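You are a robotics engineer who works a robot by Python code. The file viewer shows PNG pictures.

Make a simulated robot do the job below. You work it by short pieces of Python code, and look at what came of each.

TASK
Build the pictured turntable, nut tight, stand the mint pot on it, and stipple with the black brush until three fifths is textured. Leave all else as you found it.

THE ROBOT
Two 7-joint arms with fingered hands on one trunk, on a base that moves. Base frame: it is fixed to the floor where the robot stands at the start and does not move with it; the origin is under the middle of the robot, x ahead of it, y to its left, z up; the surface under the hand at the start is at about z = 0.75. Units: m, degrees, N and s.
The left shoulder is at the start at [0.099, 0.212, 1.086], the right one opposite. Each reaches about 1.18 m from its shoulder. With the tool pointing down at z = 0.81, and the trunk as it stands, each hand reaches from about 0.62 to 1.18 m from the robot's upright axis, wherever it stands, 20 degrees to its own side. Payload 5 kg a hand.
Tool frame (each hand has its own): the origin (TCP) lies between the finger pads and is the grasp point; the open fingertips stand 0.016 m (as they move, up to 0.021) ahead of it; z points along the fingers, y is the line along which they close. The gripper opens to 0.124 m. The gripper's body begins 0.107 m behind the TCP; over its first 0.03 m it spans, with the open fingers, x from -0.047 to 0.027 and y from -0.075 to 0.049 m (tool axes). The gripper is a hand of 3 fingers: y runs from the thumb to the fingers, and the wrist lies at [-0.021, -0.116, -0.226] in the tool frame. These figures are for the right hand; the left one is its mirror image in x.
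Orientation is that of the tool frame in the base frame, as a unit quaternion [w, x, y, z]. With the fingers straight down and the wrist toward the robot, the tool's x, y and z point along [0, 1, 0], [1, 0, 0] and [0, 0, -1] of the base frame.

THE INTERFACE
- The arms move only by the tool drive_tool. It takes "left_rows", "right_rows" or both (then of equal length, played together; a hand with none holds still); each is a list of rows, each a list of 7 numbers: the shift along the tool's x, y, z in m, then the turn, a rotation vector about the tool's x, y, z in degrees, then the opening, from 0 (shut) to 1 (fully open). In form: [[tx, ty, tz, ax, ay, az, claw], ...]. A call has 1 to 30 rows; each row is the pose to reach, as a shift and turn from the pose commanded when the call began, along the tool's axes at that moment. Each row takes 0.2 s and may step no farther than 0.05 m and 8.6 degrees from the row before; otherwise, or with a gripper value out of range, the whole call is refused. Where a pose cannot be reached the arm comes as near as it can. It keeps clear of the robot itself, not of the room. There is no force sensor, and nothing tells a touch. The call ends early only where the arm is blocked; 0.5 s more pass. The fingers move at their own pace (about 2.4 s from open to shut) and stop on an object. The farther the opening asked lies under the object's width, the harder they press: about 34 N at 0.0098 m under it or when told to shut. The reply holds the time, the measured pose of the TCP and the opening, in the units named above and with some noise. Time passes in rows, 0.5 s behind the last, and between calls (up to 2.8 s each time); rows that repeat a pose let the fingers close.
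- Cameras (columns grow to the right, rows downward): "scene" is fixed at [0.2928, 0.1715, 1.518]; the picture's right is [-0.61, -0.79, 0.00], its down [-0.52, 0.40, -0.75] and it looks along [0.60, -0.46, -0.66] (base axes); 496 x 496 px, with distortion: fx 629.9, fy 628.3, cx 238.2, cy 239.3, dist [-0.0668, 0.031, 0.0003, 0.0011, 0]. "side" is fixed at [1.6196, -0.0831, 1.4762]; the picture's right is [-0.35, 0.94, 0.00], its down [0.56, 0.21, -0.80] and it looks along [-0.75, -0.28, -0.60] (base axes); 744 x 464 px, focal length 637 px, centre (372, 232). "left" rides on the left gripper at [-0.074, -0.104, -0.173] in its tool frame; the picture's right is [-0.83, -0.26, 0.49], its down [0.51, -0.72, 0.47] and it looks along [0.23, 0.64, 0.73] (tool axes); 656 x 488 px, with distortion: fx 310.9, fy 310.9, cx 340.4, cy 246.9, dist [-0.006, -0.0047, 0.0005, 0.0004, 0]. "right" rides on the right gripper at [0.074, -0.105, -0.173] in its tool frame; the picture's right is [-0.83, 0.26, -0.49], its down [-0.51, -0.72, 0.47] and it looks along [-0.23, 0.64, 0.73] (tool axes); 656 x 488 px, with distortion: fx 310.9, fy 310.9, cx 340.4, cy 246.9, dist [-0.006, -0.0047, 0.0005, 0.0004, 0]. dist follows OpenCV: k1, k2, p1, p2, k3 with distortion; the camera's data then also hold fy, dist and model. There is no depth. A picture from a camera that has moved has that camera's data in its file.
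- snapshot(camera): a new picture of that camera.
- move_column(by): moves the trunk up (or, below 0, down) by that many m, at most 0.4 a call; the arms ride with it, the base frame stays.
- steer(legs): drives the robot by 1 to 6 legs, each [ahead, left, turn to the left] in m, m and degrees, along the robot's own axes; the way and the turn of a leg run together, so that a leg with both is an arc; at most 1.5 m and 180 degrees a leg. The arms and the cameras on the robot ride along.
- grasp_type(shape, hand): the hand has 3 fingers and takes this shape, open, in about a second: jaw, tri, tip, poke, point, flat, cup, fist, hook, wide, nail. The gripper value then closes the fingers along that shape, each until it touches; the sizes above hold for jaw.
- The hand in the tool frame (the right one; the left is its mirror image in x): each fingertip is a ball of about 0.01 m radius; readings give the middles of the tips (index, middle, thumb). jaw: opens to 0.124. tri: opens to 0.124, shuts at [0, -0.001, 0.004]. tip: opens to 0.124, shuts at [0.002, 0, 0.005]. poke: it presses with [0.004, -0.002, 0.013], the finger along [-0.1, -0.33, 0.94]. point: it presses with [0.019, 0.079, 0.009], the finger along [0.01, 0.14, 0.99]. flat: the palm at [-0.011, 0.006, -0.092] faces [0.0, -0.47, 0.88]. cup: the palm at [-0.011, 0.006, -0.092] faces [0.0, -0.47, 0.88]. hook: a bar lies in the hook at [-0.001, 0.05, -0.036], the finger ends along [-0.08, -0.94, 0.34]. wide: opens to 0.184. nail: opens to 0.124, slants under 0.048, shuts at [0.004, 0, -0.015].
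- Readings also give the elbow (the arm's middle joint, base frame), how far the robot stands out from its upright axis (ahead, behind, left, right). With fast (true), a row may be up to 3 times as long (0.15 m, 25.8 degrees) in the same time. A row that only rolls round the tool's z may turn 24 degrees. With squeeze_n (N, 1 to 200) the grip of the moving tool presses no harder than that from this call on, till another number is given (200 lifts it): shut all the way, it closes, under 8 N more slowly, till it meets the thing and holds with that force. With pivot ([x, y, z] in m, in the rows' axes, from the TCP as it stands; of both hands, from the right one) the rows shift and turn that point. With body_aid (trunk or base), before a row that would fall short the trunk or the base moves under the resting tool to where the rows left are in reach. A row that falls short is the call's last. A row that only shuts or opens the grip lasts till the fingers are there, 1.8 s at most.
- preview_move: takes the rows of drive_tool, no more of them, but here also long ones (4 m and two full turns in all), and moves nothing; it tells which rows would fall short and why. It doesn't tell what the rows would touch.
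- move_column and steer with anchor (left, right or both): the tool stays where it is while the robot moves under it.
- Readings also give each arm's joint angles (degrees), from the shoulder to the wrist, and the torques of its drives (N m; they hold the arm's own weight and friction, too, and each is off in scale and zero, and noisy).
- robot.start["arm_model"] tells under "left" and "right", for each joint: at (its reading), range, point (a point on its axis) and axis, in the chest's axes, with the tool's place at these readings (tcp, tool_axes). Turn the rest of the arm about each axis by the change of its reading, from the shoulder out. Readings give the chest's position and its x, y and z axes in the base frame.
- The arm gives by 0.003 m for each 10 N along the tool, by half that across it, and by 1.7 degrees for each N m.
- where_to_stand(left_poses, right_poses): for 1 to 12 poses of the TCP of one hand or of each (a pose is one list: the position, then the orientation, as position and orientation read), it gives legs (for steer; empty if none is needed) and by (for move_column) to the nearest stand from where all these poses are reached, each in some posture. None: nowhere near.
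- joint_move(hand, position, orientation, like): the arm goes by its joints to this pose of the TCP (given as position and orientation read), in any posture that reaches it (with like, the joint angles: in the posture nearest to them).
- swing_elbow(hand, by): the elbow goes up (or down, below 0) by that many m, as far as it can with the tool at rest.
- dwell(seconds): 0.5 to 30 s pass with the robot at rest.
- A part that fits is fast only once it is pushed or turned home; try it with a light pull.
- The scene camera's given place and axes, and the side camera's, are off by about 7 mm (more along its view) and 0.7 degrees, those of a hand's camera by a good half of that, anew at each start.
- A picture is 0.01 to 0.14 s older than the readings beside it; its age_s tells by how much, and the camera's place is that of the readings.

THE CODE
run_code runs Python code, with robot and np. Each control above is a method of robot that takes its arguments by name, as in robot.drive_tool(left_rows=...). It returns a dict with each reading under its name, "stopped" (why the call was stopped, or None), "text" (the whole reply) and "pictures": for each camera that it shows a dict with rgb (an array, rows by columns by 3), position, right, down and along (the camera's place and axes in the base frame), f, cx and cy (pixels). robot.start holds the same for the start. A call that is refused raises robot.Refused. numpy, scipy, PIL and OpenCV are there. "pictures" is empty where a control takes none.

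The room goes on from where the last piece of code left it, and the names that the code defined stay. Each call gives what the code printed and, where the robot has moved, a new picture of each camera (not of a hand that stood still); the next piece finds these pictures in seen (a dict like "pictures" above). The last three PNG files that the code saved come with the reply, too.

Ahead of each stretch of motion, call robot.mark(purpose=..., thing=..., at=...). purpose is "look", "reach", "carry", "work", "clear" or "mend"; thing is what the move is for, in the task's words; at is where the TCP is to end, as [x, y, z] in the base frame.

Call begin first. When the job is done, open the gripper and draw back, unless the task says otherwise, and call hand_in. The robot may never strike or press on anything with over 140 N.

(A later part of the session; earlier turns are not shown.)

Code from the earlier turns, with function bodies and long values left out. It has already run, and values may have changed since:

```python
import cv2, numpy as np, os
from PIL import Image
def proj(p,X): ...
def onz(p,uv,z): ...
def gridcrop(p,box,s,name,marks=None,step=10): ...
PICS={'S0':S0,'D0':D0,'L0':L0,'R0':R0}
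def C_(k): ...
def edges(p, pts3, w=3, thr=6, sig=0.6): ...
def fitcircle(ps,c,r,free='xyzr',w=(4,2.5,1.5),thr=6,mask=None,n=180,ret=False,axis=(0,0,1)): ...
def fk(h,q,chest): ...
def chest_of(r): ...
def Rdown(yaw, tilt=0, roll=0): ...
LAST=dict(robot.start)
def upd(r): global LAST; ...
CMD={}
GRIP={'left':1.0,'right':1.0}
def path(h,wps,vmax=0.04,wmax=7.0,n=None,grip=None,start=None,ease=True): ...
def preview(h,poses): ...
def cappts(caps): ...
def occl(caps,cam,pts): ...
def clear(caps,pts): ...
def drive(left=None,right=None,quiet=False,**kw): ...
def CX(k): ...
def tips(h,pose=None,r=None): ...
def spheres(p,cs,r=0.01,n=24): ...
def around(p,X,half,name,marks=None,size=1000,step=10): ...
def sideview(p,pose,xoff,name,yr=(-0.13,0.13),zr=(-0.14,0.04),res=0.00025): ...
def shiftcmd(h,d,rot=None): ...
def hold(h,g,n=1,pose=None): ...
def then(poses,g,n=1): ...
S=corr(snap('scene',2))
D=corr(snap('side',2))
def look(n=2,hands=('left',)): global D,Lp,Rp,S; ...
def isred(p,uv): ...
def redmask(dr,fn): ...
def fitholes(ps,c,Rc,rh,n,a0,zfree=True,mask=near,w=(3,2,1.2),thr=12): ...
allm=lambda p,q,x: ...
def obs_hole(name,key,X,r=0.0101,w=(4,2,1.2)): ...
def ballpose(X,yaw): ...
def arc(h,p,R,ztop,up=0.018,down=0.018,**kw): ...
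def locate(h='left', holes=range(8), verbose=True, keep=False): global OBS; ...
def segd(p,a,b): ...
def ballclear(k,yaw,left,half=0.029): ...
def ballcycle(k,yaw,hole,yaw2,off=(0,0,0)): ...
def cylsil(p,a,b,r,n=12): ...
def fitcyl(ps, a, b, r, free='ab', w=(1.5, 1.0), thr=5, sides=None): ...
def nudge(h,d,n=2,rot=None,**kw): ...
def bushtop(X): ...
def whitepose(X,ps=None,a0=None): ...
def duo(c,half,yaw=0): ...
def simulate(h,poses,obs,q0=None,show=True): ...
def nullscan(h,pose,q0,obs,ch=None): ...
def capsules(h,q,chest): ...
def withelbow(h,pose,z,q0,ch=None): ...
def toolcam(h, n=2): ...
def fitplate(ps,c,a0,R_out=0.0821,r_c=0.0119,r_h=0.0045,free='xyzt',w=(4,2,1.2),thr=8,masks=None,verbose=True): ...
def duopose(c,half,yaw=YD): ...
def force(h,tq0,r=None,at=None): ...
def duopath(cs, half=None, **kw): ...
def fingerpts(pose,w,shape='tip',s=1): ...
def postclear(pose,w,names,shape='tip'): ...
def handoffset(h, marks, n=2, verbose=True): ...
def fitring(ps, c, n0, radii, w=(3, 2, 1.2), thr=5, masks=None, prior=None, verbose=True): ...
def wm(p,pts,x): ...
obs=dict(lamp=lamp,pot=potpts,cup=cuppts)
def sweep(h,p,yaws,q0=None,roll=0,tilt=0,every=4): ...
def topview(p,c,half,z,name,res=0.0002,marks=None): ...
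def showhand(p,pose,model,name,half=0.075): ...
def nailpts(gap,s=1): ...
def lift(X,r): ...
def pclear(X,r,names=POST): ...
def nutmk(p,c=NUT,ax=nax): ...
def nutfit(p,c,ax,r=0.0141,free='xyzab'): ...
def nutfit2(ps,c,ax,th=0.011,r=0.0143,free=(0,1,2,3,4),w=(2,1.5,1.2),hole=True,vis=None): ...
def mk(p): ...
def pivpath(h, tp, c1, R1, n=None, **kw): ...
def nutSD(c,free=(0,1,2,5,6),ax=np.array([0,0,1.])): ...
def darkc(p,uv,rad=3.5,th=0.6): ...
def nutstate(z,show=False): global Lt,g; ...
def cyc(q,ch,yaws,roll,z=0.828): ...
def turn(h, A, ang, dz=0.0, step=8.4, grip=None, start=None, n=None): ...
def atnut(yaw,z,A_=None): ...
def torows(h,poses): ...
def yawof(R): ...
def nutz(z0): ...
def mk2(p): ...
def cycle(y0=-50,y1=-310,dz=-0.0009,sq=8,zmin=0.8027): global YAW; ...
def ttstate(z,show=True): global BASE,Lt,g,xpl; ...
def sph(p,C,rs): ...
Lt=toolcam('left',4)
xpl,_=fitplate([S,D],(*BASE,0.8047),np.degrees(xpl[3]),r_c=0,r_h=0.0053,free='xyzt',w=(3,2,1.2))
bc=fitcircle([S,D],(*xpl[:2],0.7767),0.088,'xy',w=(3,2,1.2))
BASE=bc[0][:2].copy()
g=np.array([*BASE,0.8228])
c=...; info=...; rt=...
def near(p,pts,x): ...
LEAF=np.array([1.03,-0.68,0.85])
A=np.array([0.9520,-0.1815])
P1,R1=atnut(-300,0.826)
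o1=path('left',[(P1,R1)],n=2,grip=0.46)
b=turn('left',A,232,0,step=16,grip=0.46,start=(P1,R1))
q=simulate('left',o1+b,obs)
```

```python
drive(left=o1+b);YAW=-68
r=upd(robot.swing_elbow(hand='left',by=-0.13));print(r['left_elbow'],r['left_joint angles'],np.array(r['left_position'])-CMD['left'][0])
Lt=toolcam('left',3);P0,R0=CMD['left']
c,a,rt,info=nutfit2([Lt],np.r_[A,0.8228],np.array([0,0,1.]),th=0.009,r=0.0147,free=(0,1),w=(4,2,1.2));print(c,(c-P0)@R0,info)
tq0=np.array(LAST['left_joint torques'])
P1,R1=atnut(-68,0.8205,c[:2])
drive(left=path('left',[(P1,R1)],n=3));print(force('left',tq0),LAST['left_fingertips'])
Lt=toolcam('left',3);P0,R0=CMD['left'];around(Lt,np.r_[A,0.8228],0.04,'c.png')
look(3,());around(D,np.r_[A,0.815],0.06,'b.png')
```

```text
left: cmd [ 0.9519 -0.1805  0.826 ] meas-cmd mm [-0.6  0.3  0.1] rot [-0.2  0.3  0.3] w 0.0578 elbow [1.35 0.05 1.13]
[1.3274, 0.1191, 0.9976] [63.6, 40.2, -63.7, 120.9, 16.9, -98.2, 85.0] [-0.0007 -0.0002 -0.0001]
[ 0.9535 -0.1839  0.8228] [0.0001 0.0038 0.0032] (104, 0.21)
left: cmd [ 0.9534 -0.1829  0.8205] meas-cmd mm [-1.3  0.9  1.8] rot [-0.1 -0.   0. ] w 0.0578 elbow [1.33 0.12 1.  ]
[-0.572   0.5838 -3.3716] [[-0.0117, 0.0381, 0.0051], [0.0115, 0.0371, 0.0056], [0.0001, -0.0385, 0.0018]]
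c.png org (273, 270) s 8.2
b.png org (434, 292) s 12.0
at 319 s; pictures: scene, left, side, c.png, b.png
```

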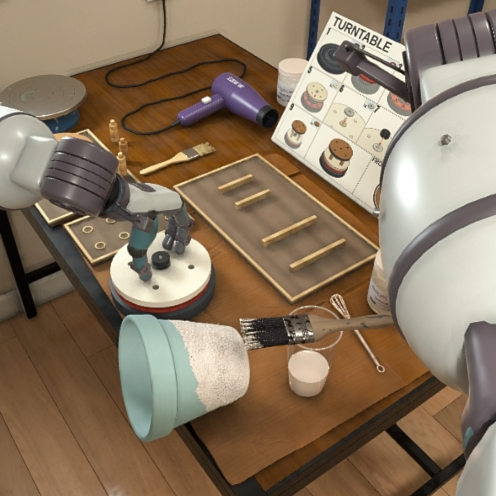

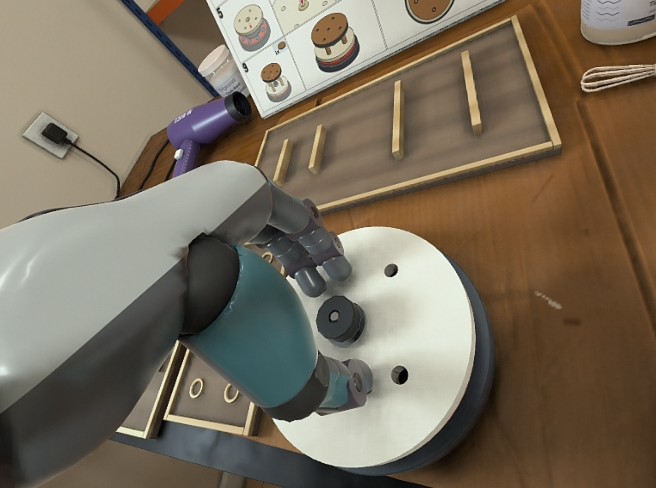

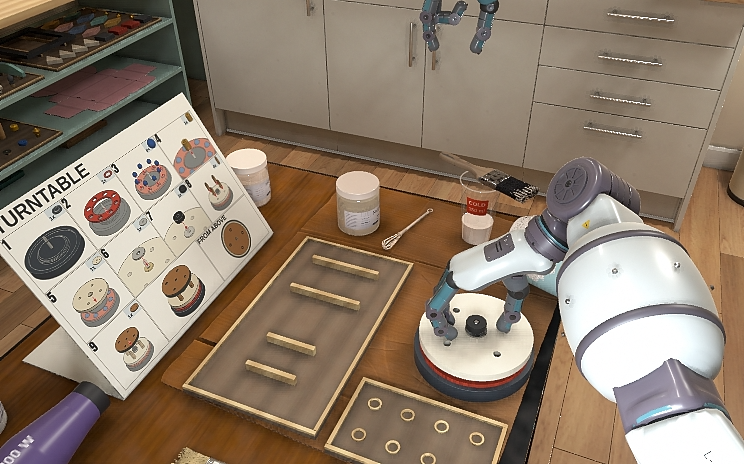

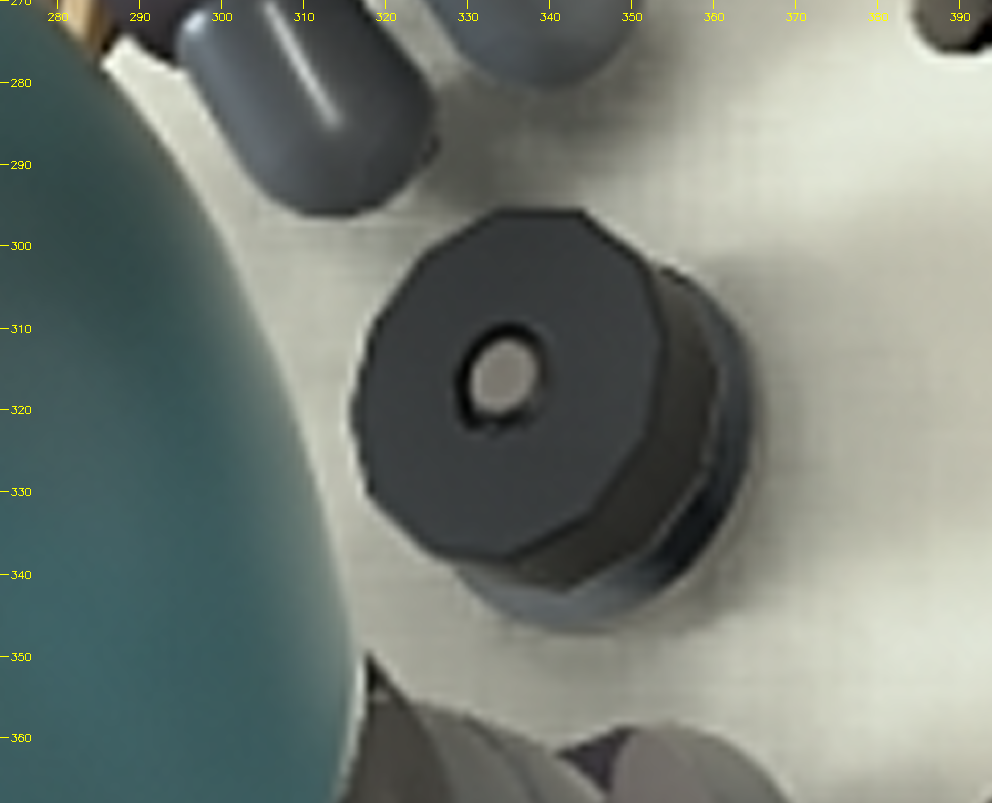

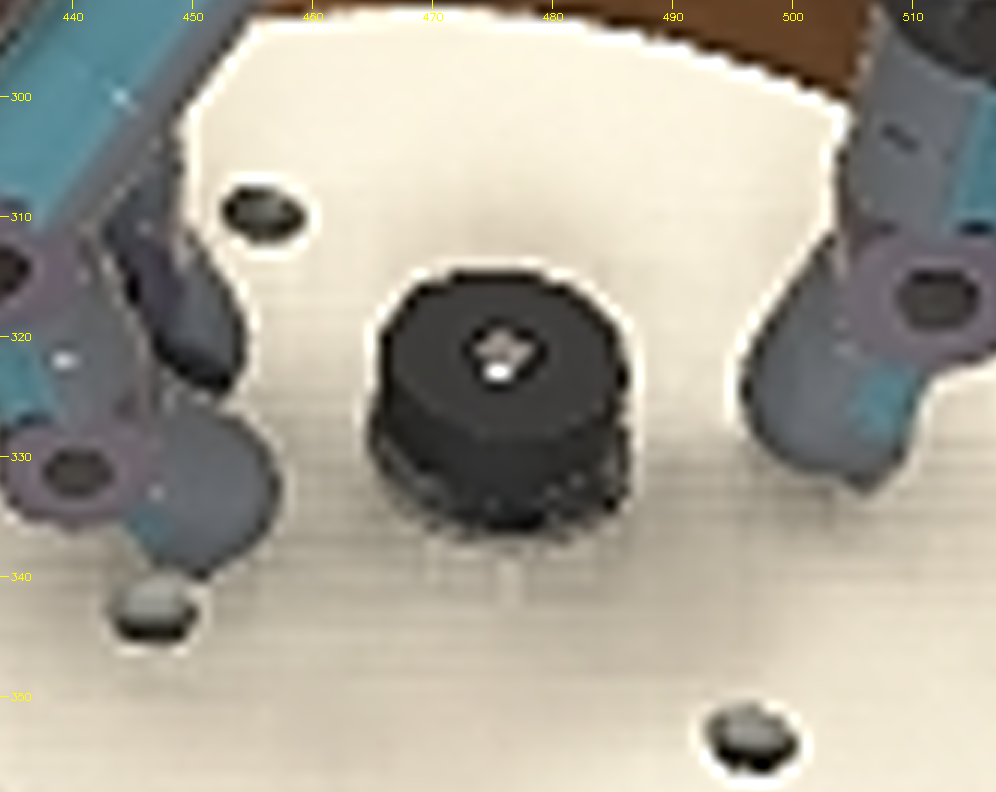

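```python
A=c[:2].copy();A=np.array([0.9529,-0.1830])
P1,R1=atnut(-68,0.8208)
drive(left=path('left',[(P1,R1)],n=1)+hold('left',0.0,1,(P1,R1)),squeeze_n=6);print(force('left',tq0),LAST['left_fingertips'])
La=toolcam('left',2)
s=turn('left',A,-100,0,step=7,grip=0.0)
drive(left=s);YAW=-168;print(LAST['left_fingertips'],LAST['left_joint torques'])
Lt=toolcam('left',2);look(2,())
Image.fromarray(np.hstack([gridcrop(p,(295,275,375,360),6,'x.png') for p in(La,Lt)])).save('c.png')
xpl,_=fitplate([S,D],(*BASE,0.8047),np.degrees(xpl[3]),r_c=0,r_h=0.0053,free='xy',w=(4,2,1.2));print(fitcircle([S,D],(*BASE,0.7767),0.088,'xy',w=(4,2,1.2)))
```

```text
left: cmd [ 0.9528 -0.182   0.8208] meas-cmd mm [-1.3  0.5  0.7] rot [0.1 0.1 0. ] w 0.0443 elbow [1.33 0.12 1.  ]
[-0.1525 -1.146  -4.6416] [[-0.0116, 0.0297, 0.0051], [0.0119, 0.0283, 0.0045], [0.0004, -0.0341, 0.0036]]
left: cmd [ 0.9539 -0.1831  0.8208] meas-cmd mm [-1.4  0.7  1.7] rot [-0.3  0.1  0. ] w 0.0169 elbow [1.4  0.11 1.11]
[[-0.0127, 0.0222, 0.0055], [0.0129, 0.0149, 0.0049], [-0.0002, -0.0194, 0.0036]] [26.11, 9.76, 15.69, 6.19, 0.26, -0.04, -0.42]
plate [ 0.9477 -0.1768  0.8047] ang [4.44 0.   0.  ] 98 med 0.24
(array([ 0.9473, -0.177 ,  0.7767,  0.088 ]), (152, 0.17))
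at 325 s; pictures: scene, left, side, x.png, c.png
```

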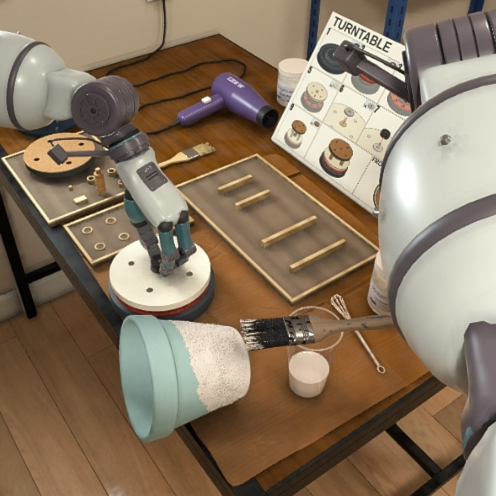

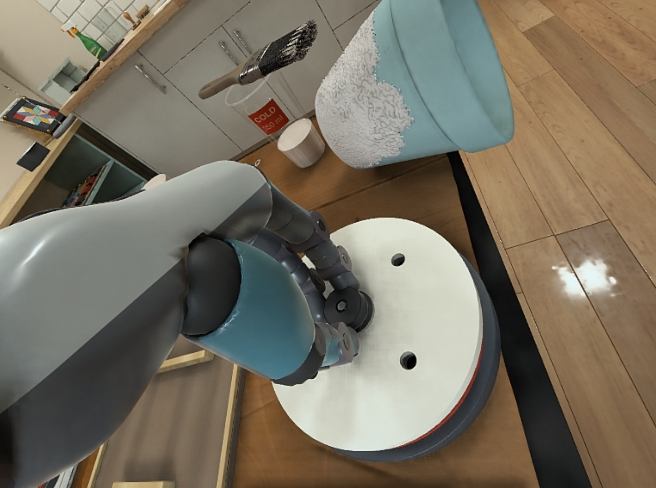

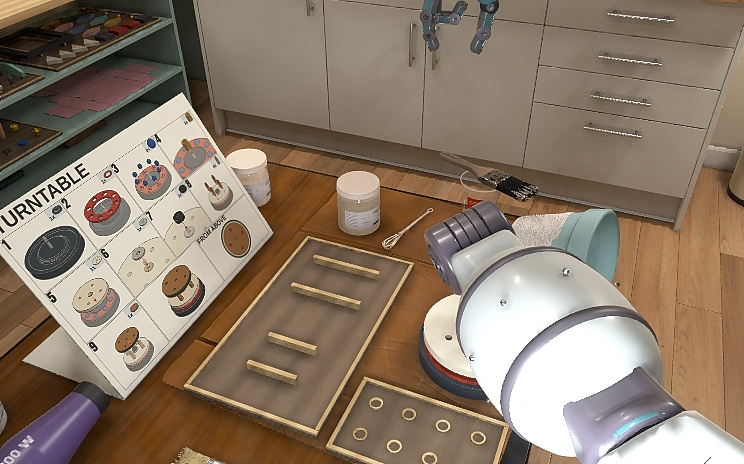

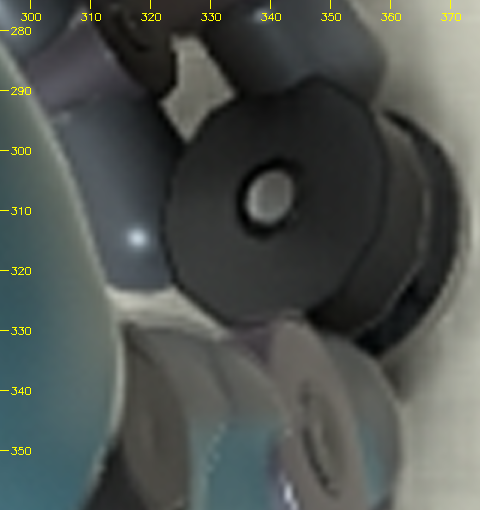

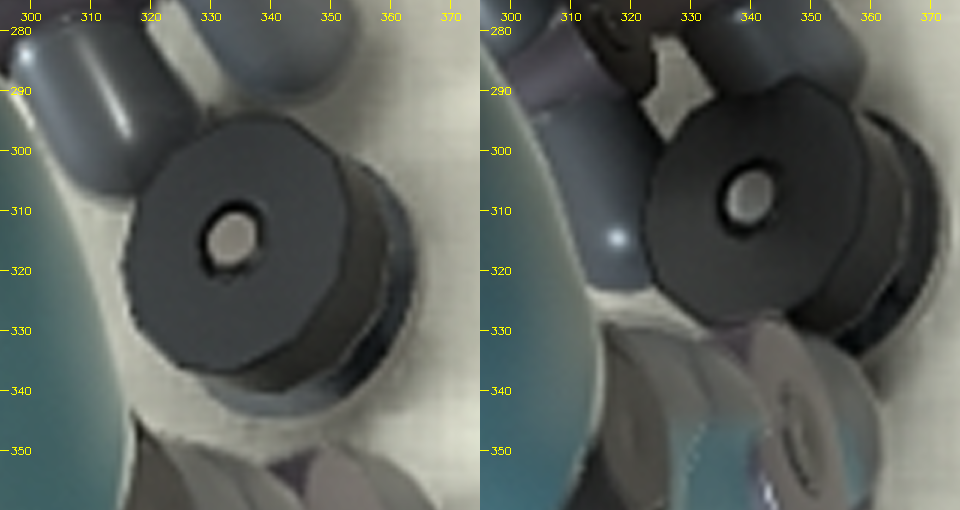

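```python
P0,R0=CMD['left'];BASE=np.array([0.9473,-0.177])
R1=Rdown(-68);P1=np.array([BASE[0]+0.001,BASE[1]-0.002,0.849])-R1@np.array([-0.004,0,0])
go=[(P0+(-0.002,0.002,0.004),R0,0.0),(P0+(-0.004,0.003,0.008),R0,0.5),(P0+(-0.005,0.004,0.014),R0,0.5)]
go+=path('left',[(go[-1][0]+(0,0,0.008),Rdown(-150)),(P1,R1)],start=go[-1][:2],wmax=8.2,grip=0.5)
simulate('left',go,obs)
robot.mark(purpose="mend",thing="black nut",at=list(map(float,P1)))
drive(left=go);YAW=-68
r=upd(robot.grasp_type(shape='nail',hand='left'));GRIP['left']=1.0
def nuth(Lt,c):
    # how far the stud's tip stands over the nut's top, from the hand picture
    P0,R0=CMD['left']
    cc,a,rt,info=nutfit2([Lt],c,np.array([0,0,1.]),th=0.0095,r=0.0147,free=(0,1),w=(4,2,1.2),hole=False)
    return cc,info
look(4,('left',));Lt=toolcam('left',4)
bc=fitcircle([S,D],(*BASE,0.7767),0.088,'xy',w=(4,2,1.2));BASE=bc[0][:2].copy();print(bc);g=np.array([*BASE,0.8225])
print(nutfit2([S,D],g,np.array([0,0,1.]),th=0.01,r=0.0145,free=(0,1,2),w=(1.5,1.0))[0::3]);print(nuth(Lt,g))
around(S,g-(0,0,0.008),0.03,'a.png',mk2(S));around(D,g-(0,0,0.008),0.03,'b.png',mk2(D));around(Lt,g,0.03,'c.png')
```

```text
left q [ 68.  42. -67. 123.  20. -99.  88.] err 0.0001 elbow [1.34 0.1  1.02] xmax 1.41 {'lamp': 0.086, 'pot': 0.085, 'cup': 0.163}
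left: cmd [ 0.952  -0.1775  0.849 ] meas-cmd mm [-1.8  0.4 -0.2] rot [-0.   0.2  0.1] w 0.0618 elbow [1.33 0.11 1.02]
(array([ 0.943 , -0.1743,  0.7767,  0.088 ]), (201, 0.19))
(array([ 0.943 , -0.1741,  0.8234]), (108, 0.08))
(array([ 0.9446, -0.1768,  0.8225]), (94, 0.27))
a.png org (141, 250) s 26.9
b.png org (461, 306) s 24.2
c.png org (321, 299) s 11.8
at 330 s; pictures: scene, left, side, a.png, b.png, c.png
```

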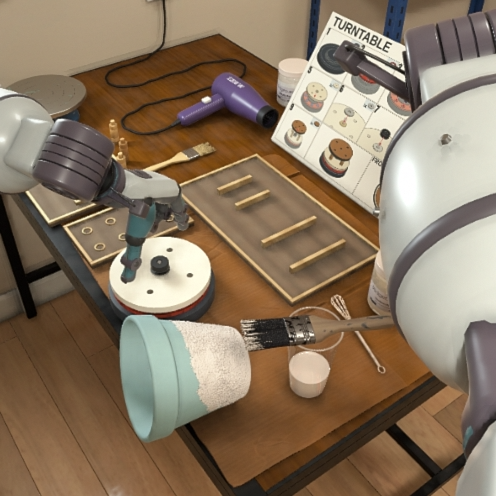

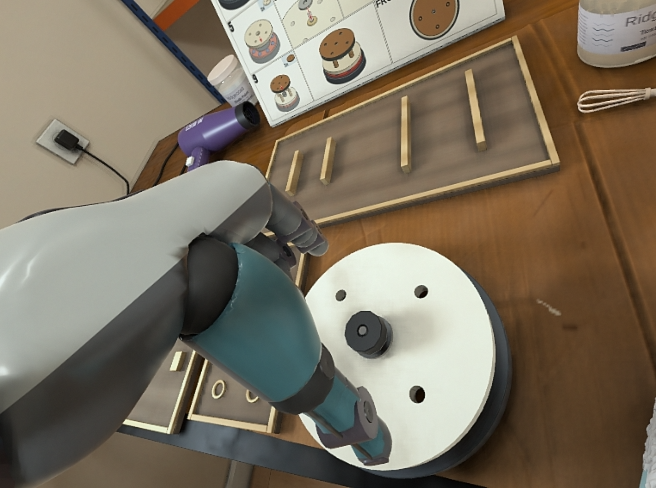

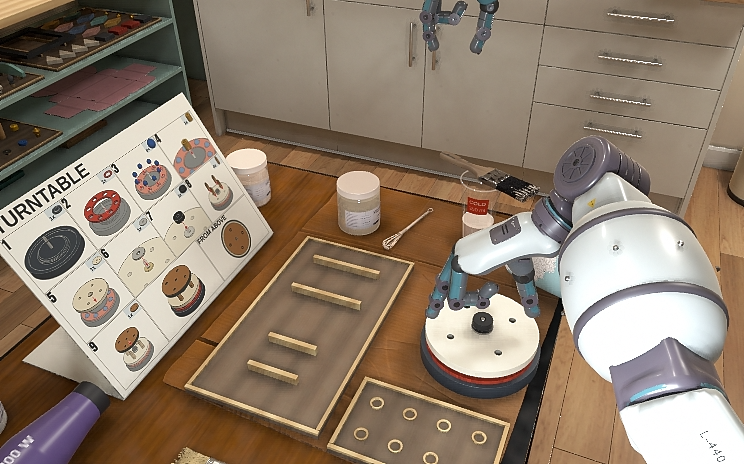

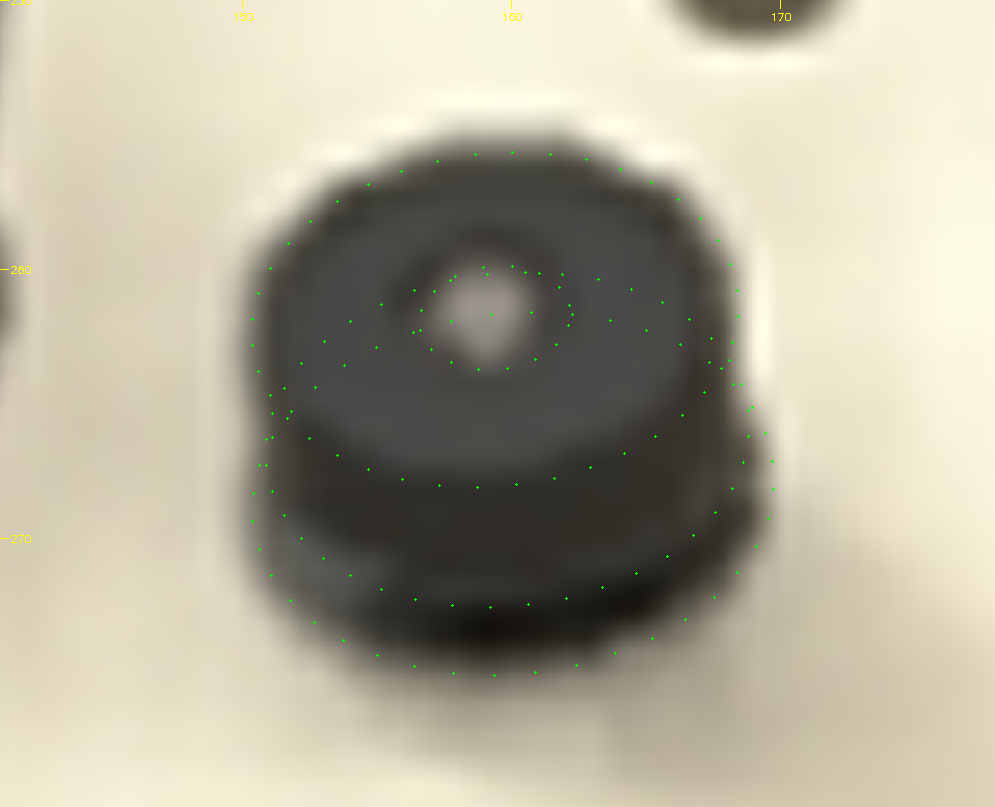

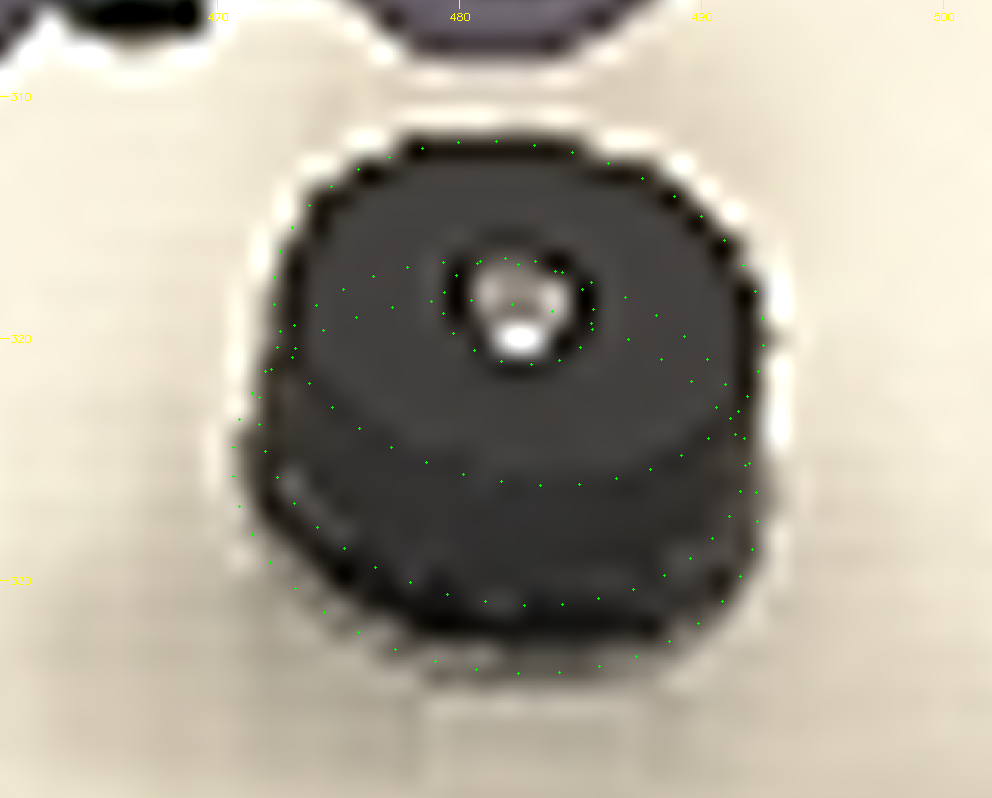

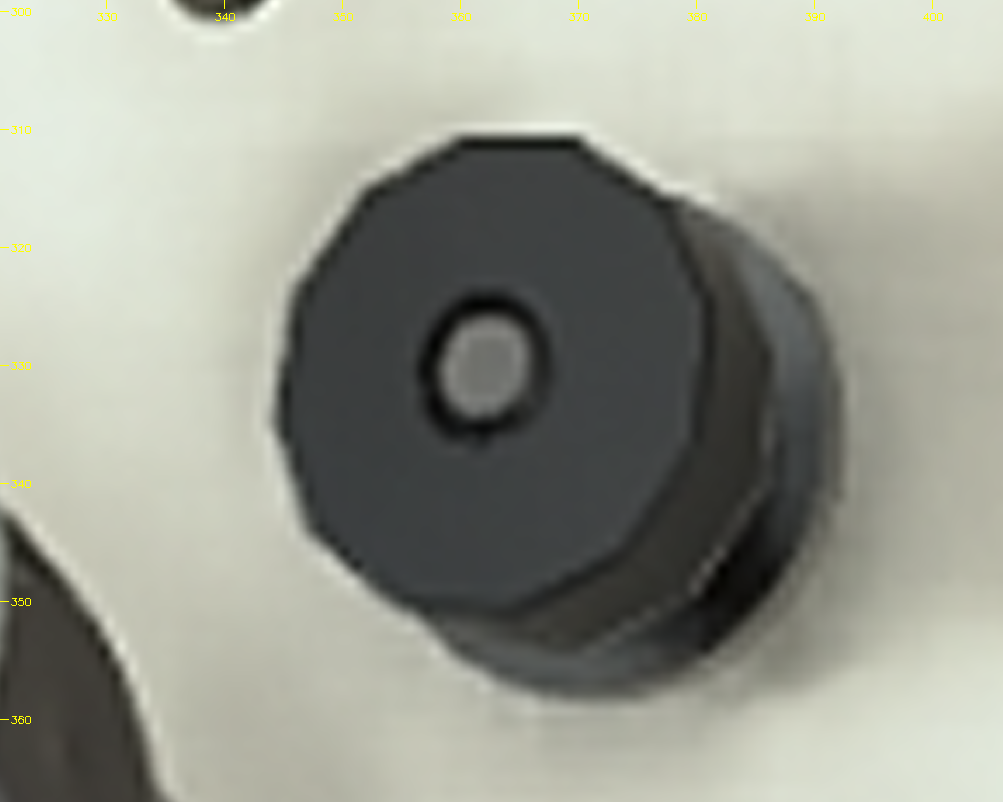

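```python
gt=np.array([-0.004,0.0,0.0]);A=np.array([0.9444,-0.1760])
P0,R0=CMD['left'];P1,R1=atnut(-68,0.8088)
robot.mark(purpose="work",thing="black nut",at=list(map(float,P1)))
drive(left=path('left',[(P1+(0,0,0.022),R1)],n=5,grip=0.36)+path('left',[(P1,R1)],n=4,start=(P1+(0,0,0.022),R1),grip=0.36))
Lt=toolcam('left',3);P0,R0=CMD['left'];cc,info=nuth(Lt,np.r_[A,0.8233]);print(cc,(cc-P0)@R0,info,LAST['left_fingertips'])
def wrench(h,tq0,at=None):
    t,R,pts,axs=fk(h,LAST[h+'_joint angles'],chest_of(LAST));at=t if at is None else at
    J=np.c_[np.cross(axs,at-pts),axs];d=np.array(LAST[h+'_joint torques'])-tq0;w=1/np.array([.8,.8,.5,.4,.15,.15,.08])
    return np.linalg.lstsq(J*w[:,None],d*w,rcond=None)[0].round(2)
tq0=np.array(LAST['left_joint torques']);print(tq0)
around(Lt,cc,0.04,'c.png')
```

```text
left: cmd [ 0.9481 -0.1745  0.8088] meas-cmd mm [-1.  -0.6  0.4] rot [0. 0. 0.] w 0.0437 elbow [1.33 0.12 1.01]
[ 0.9434 -0.1753  0.8233] [-0.0046 -0.0011 -0.0145] (100, 0.25) [[-0.0033, 0.0323, -0.015], [0.0133, -0.0041, -0.0567], [-0.0035, -0.0322, -0.016]]
[26.11  6.77 15.2  10.24 -1.18 -0.14 -0.32]
c.png org (265, 258) s 7.8
at 333 s; pictures: scene, left, side, c.png
```

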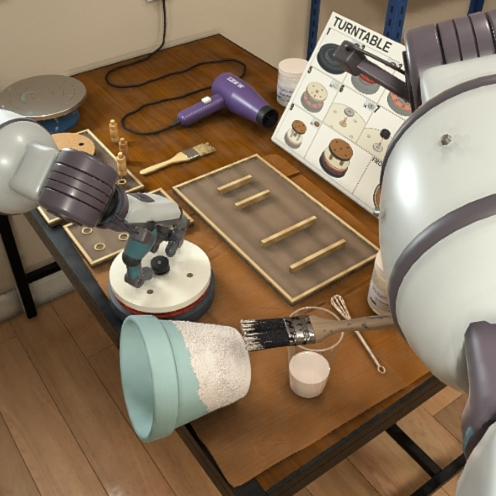

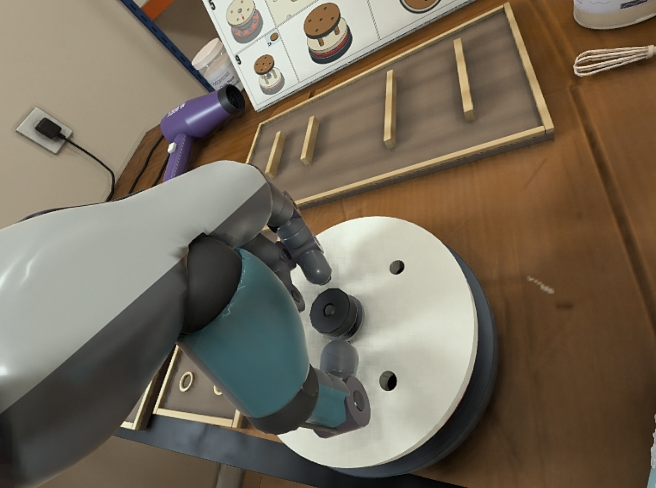

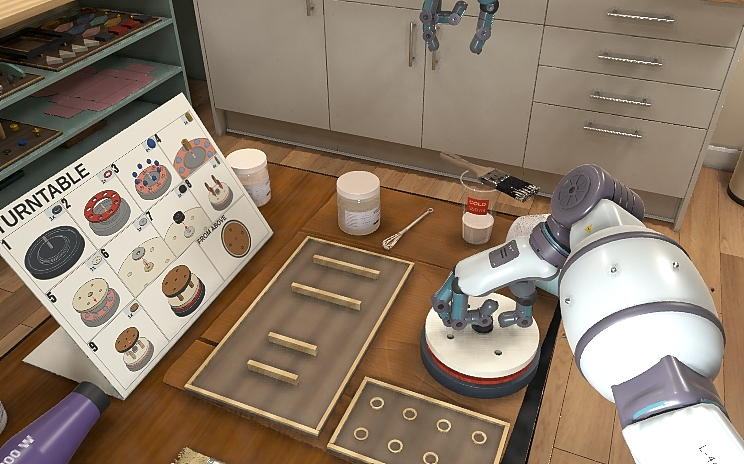

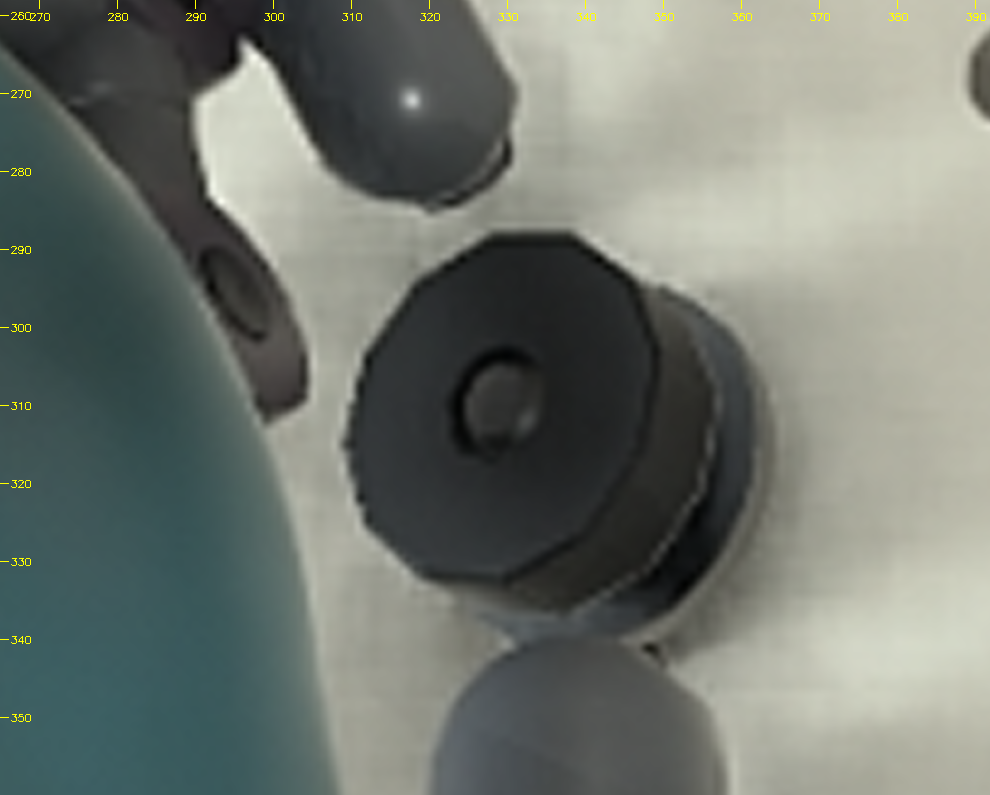

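```python
A=np.array([0.9437,-0.1757])
drive(left=hold('left',0.0,1),squeeze_n=30);print(LAST['left_fingertips'],wrench('left',tq0))
P0,R0=CMD['left']
drive(left=path('left',[(P0+(0,0,-0.008),R0)],n=3));print(LAST['left_fingertips'],wrench('left',tq0),LAST['left_joint torques'])
La=toolcam('left',2);tq1=np.array(LAST['left_joint torques'])
drive(left=turn('left',A,-15,0,step=4,grip=0.0));print(LAST['left_fingertips'],wrench('left',tq0),wrench('left',tq1),LAST['left_joint torques'])
Lt=toolcam('left',2);look(2,())
Image.fromarray(np.hstack([gridcrop(p,(290,270,370,355),6,'x.png') for p in(La,Lt)])).save('c.png')
print(fitcircle([S,D],(*BASE,0.7767),0.088,'xy',w=(4,2,1.2)))
```

```text
left: cmd [ 0.9481 -0.1745  0.8088] meas-cmd mm [ 1.2  0.2 -0.5] rot [0.  0.  0.3] w 0.0225 elbow [1.33 0.12 1.  ]
[[-0.0063, 0.02, -0.0155], [0.0128, -0.0049, -0.0641], [-0.004, -0.0225, -0.0169]] [-1.59  0.05  1.67 -0.14  0.06 -0.2 ]
left: cmd [ 0.9481 -0.1745  0.8008] meas-cmd mm [1.9 0.4 7.1] rot [-0.5  0.   0.4] w 0.0225 elbow [1.33 0.12 1.01]
[[-0.0068, 0.0203, -0.0147], [0.0127, -0.003, -0.0708], [-0.0036, -0.0234, -0.0163]] [ -6.18  -3.31 -12.53   0.36  -0.43   0.1 ] [19.69, 3.56, 10.67, 7.54, 0.32, 0.84, -0.42]
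left: cmd [ 0.9483 -0.1757  0.8008] meas-cmd mm [0.2 0.2 5.7] rot [-0.2 -0.1  0.8] w 0.0234 elbow [1.36 0.13 1.03]
[[-0.0083, 0.0193, -0.0164], [0.0127, -0.003, -0.0708], [-0.0035, -0.0236, -0.0177]] [ 0.11 -1.7  -9.94 -0.03  0.66 -0.58] [ 5.63  2.32  2.71 -0.58  0.71 -0.36] [21.65, 6.83, 11.4, 7.72, -0.23, 0.39, -0.47]
(array([ 0.9428, -0.1745,  0.7767,  0.088 ]), (198, 0.18))
at 337 s; pictures: scene, left, side, x.png, c.png
```

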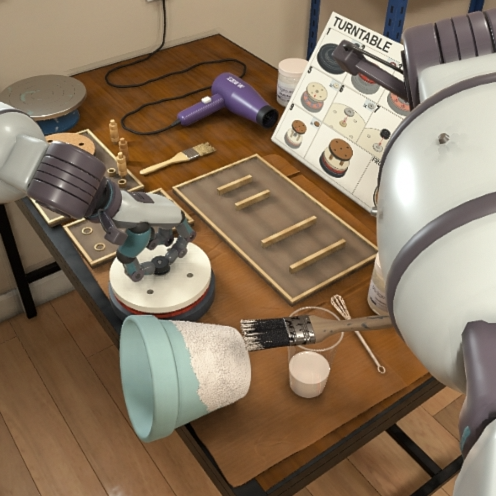

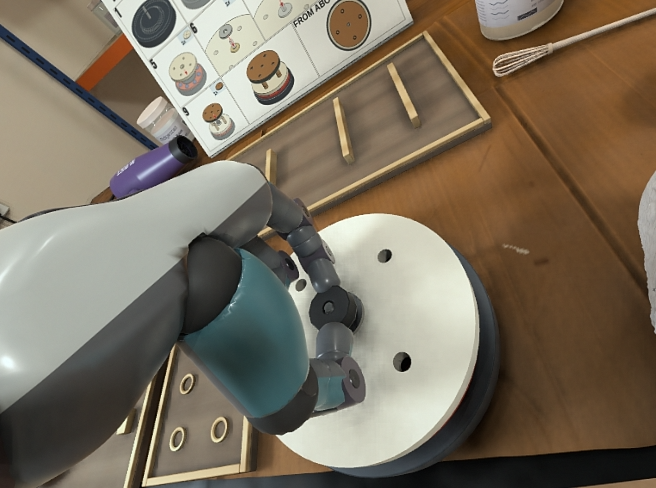

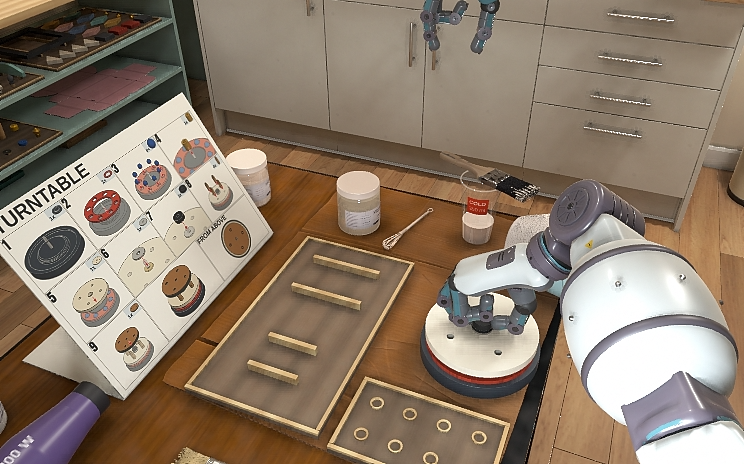

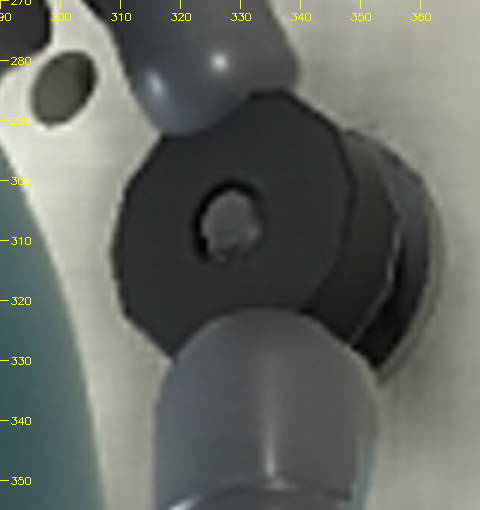

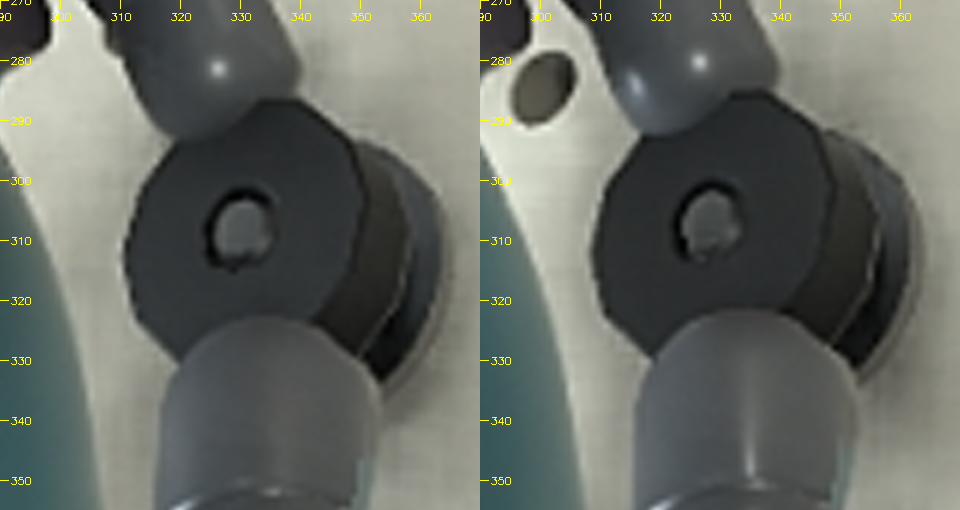

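```python
def polyang(p,c):
    # direction (mod 30 deg, base frame) of the corners of the nut's top, from its outline
    P0,R0=CMD['left'];th=np.radians(np.arange(0,360,2.));u=np.c_[np.cos(th),np.sin(th),0*th];pts=c+0.0146*u
    e,nn,ok=edges(p,pts,2.5,4);X=np.array([onz(p,x,c[2]) for x in e]);d=X-c;t=d@R0;ok&=(t[:,0]>0.006)
    a=np.arctan2(d[:,1],d[:,0])[ok];r=np.hypot(d[:,0],d[:,1])[ok]
    best=None
    for a0 in np.radians(np.arange(0,30,0.5)):
        ph=(a-a0)%(np.pi/6)-np.pi/12;M=np.c_[1/np.cos(ph),np.cos(a),np.sin(a)];k=np.linalg.lstsq(M,r,rcond=None)[0];s=np.std(M@k-r)
        if best is None or s<best[0]: best=(s,np.degrees(a0))
    return round(best[1],1),round(best[0]*1e3,3)
def tight_report():
    global Lt,xpl
    Lt=toolcam('left',3);P0,R0=CMD['left'];cc,info=nuth(Lt,np.r_[A,P0[2]+0.0155]);look(2,())
    bc=fitcircle([S,D],(*BASE,0.7767),0.088,'xy',w=(4,2,1.2))[0];BASE[:]=bc[:2]
    xpl,_=fitplate([S,D],(*BASE,0.8047),np.degrees(xpl[3]),r_c=0,r_h=0.0053,free='xyt',w=(4,2,1.2),verbose=False)
    y=yawof(R0);pa=polyang(Lt,cc)
    print('yaw %.1f'%y,'corners',pa,'rel hand %.1f'%((pa[0]-y)%30),'nut in tool',((cc-P0)@R0).round(4),'base',BASE.round(4),'plate %.1f'%np.degrees(xpl[3]),'tq',LAST['left_joint torques'][4:],LAST['left_fingertips'])
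h1=onz(D,np.array([498.,352]),0.8047);xpl[3]=np.arctan2(h1[1]-BASE[1],h1[0]-BASE[0])
tight_report();La=Lt
drive(left=turn('left',A,-20,0,step=4,grip=0.0));tight_report()
Image.fromarray(np.hstack([gridcrop(p,(290,270,370,355),6,'x.png') for p in(La,Lt)])).save('c.png')
```

```text
yaw -83.0 corners (np.float64(23.0), np.float64(0.171)) rel hand 16.0 nut in tool [-0.0049  0.0008 -0.0155] base [ 0.9428 -0.1745] plate 39.6 tq [-0.23, 0.39, -0.47] [[-0.0083, 0.0193, -0.0164], [0.0127, -0.003, -0.0708], [-0.0035, -0.0236, -0.0177]]
left: cmd [ 0.948  -0.1772  0.8008] meas-cmd mm [-0.6 -0.8  5.6] rot [-0.1 -0.1  0.6] w 0.0234 elbow [1.39 0.14 1.06]
yaw -103.0 corners (np.float64(9.0), np.float64(0.197)) rel hand 22.0 nut in tool [-0.0056  0.0002 -0.0155] base [ 0.9427 -0.1745] plate 39.5 tq [0.21, 0.08, -0.59] [[-0.0048, 0.0191, -0.0154], [0.0127, -0.003, -0.0708], [-0.006, -0.0235, -0.0163]]
at 338 s; pictures: scene, left, side, x.png, c.png
```

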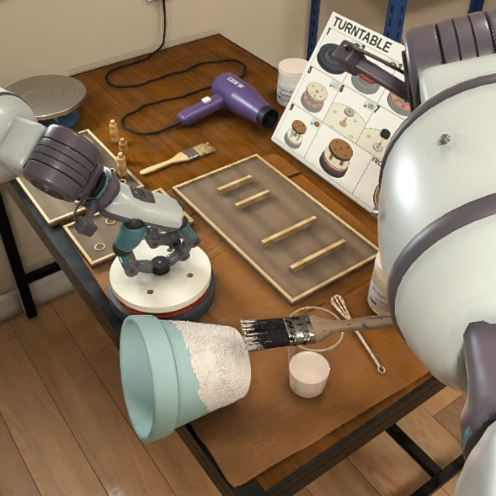

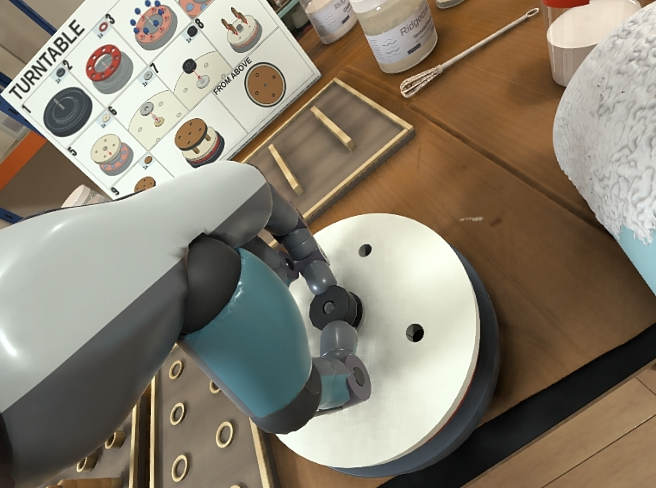

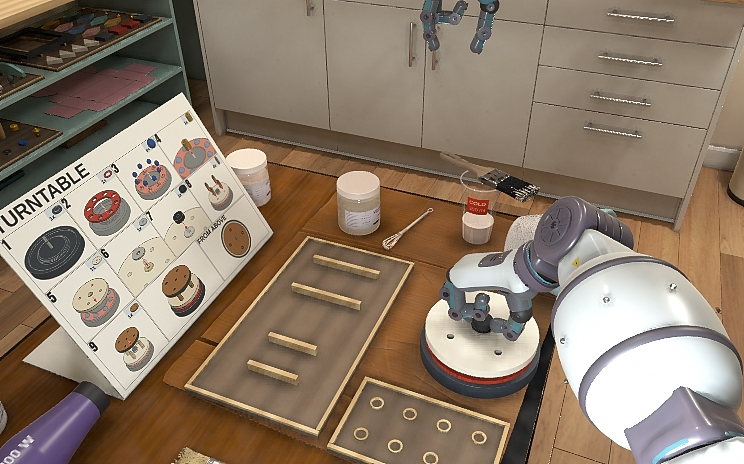

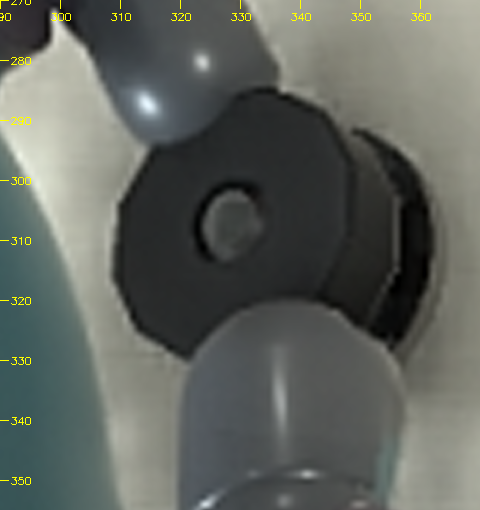

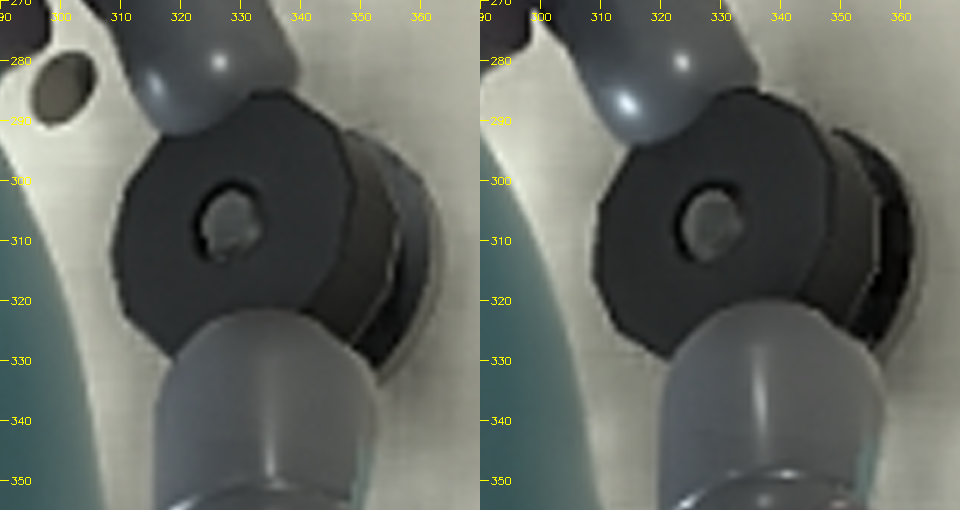

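```python
La=Lt
drive(left=turn('left',A,-15,0,step=4,grip=0.0));tight_report()
Image.fromarray(np.hstack([gridcrop(p,(290,270,370,355),6,'x.png') for p in(La,Lt)])).save('c.png')
```

```text
left: cmd [ 0.9475 -0.1783  0.8008] meas-cmd mm [ 2.  -1.4  4.1] rot [-0.3  0.4  0.8] w 0.0226 elbow [1.4  0.13 1.08]
yaw -118.0 corners (np.float64(6.5), np.float64(0.385)) rel hand 4.5 nut in tool [-0.0072  0.0009 -0.0155] base [ 0.9427 -0.1745] plate 39.6 tq [0.98, 0.63, -0.55] [[-0.0048, 0.0191, -0.0154], [0.0127, -0.003, -0.0708], [-0.0033, -0.024, -0.0167]]
at 340 s; pictures: scene, left, side, x.png, c.png
```

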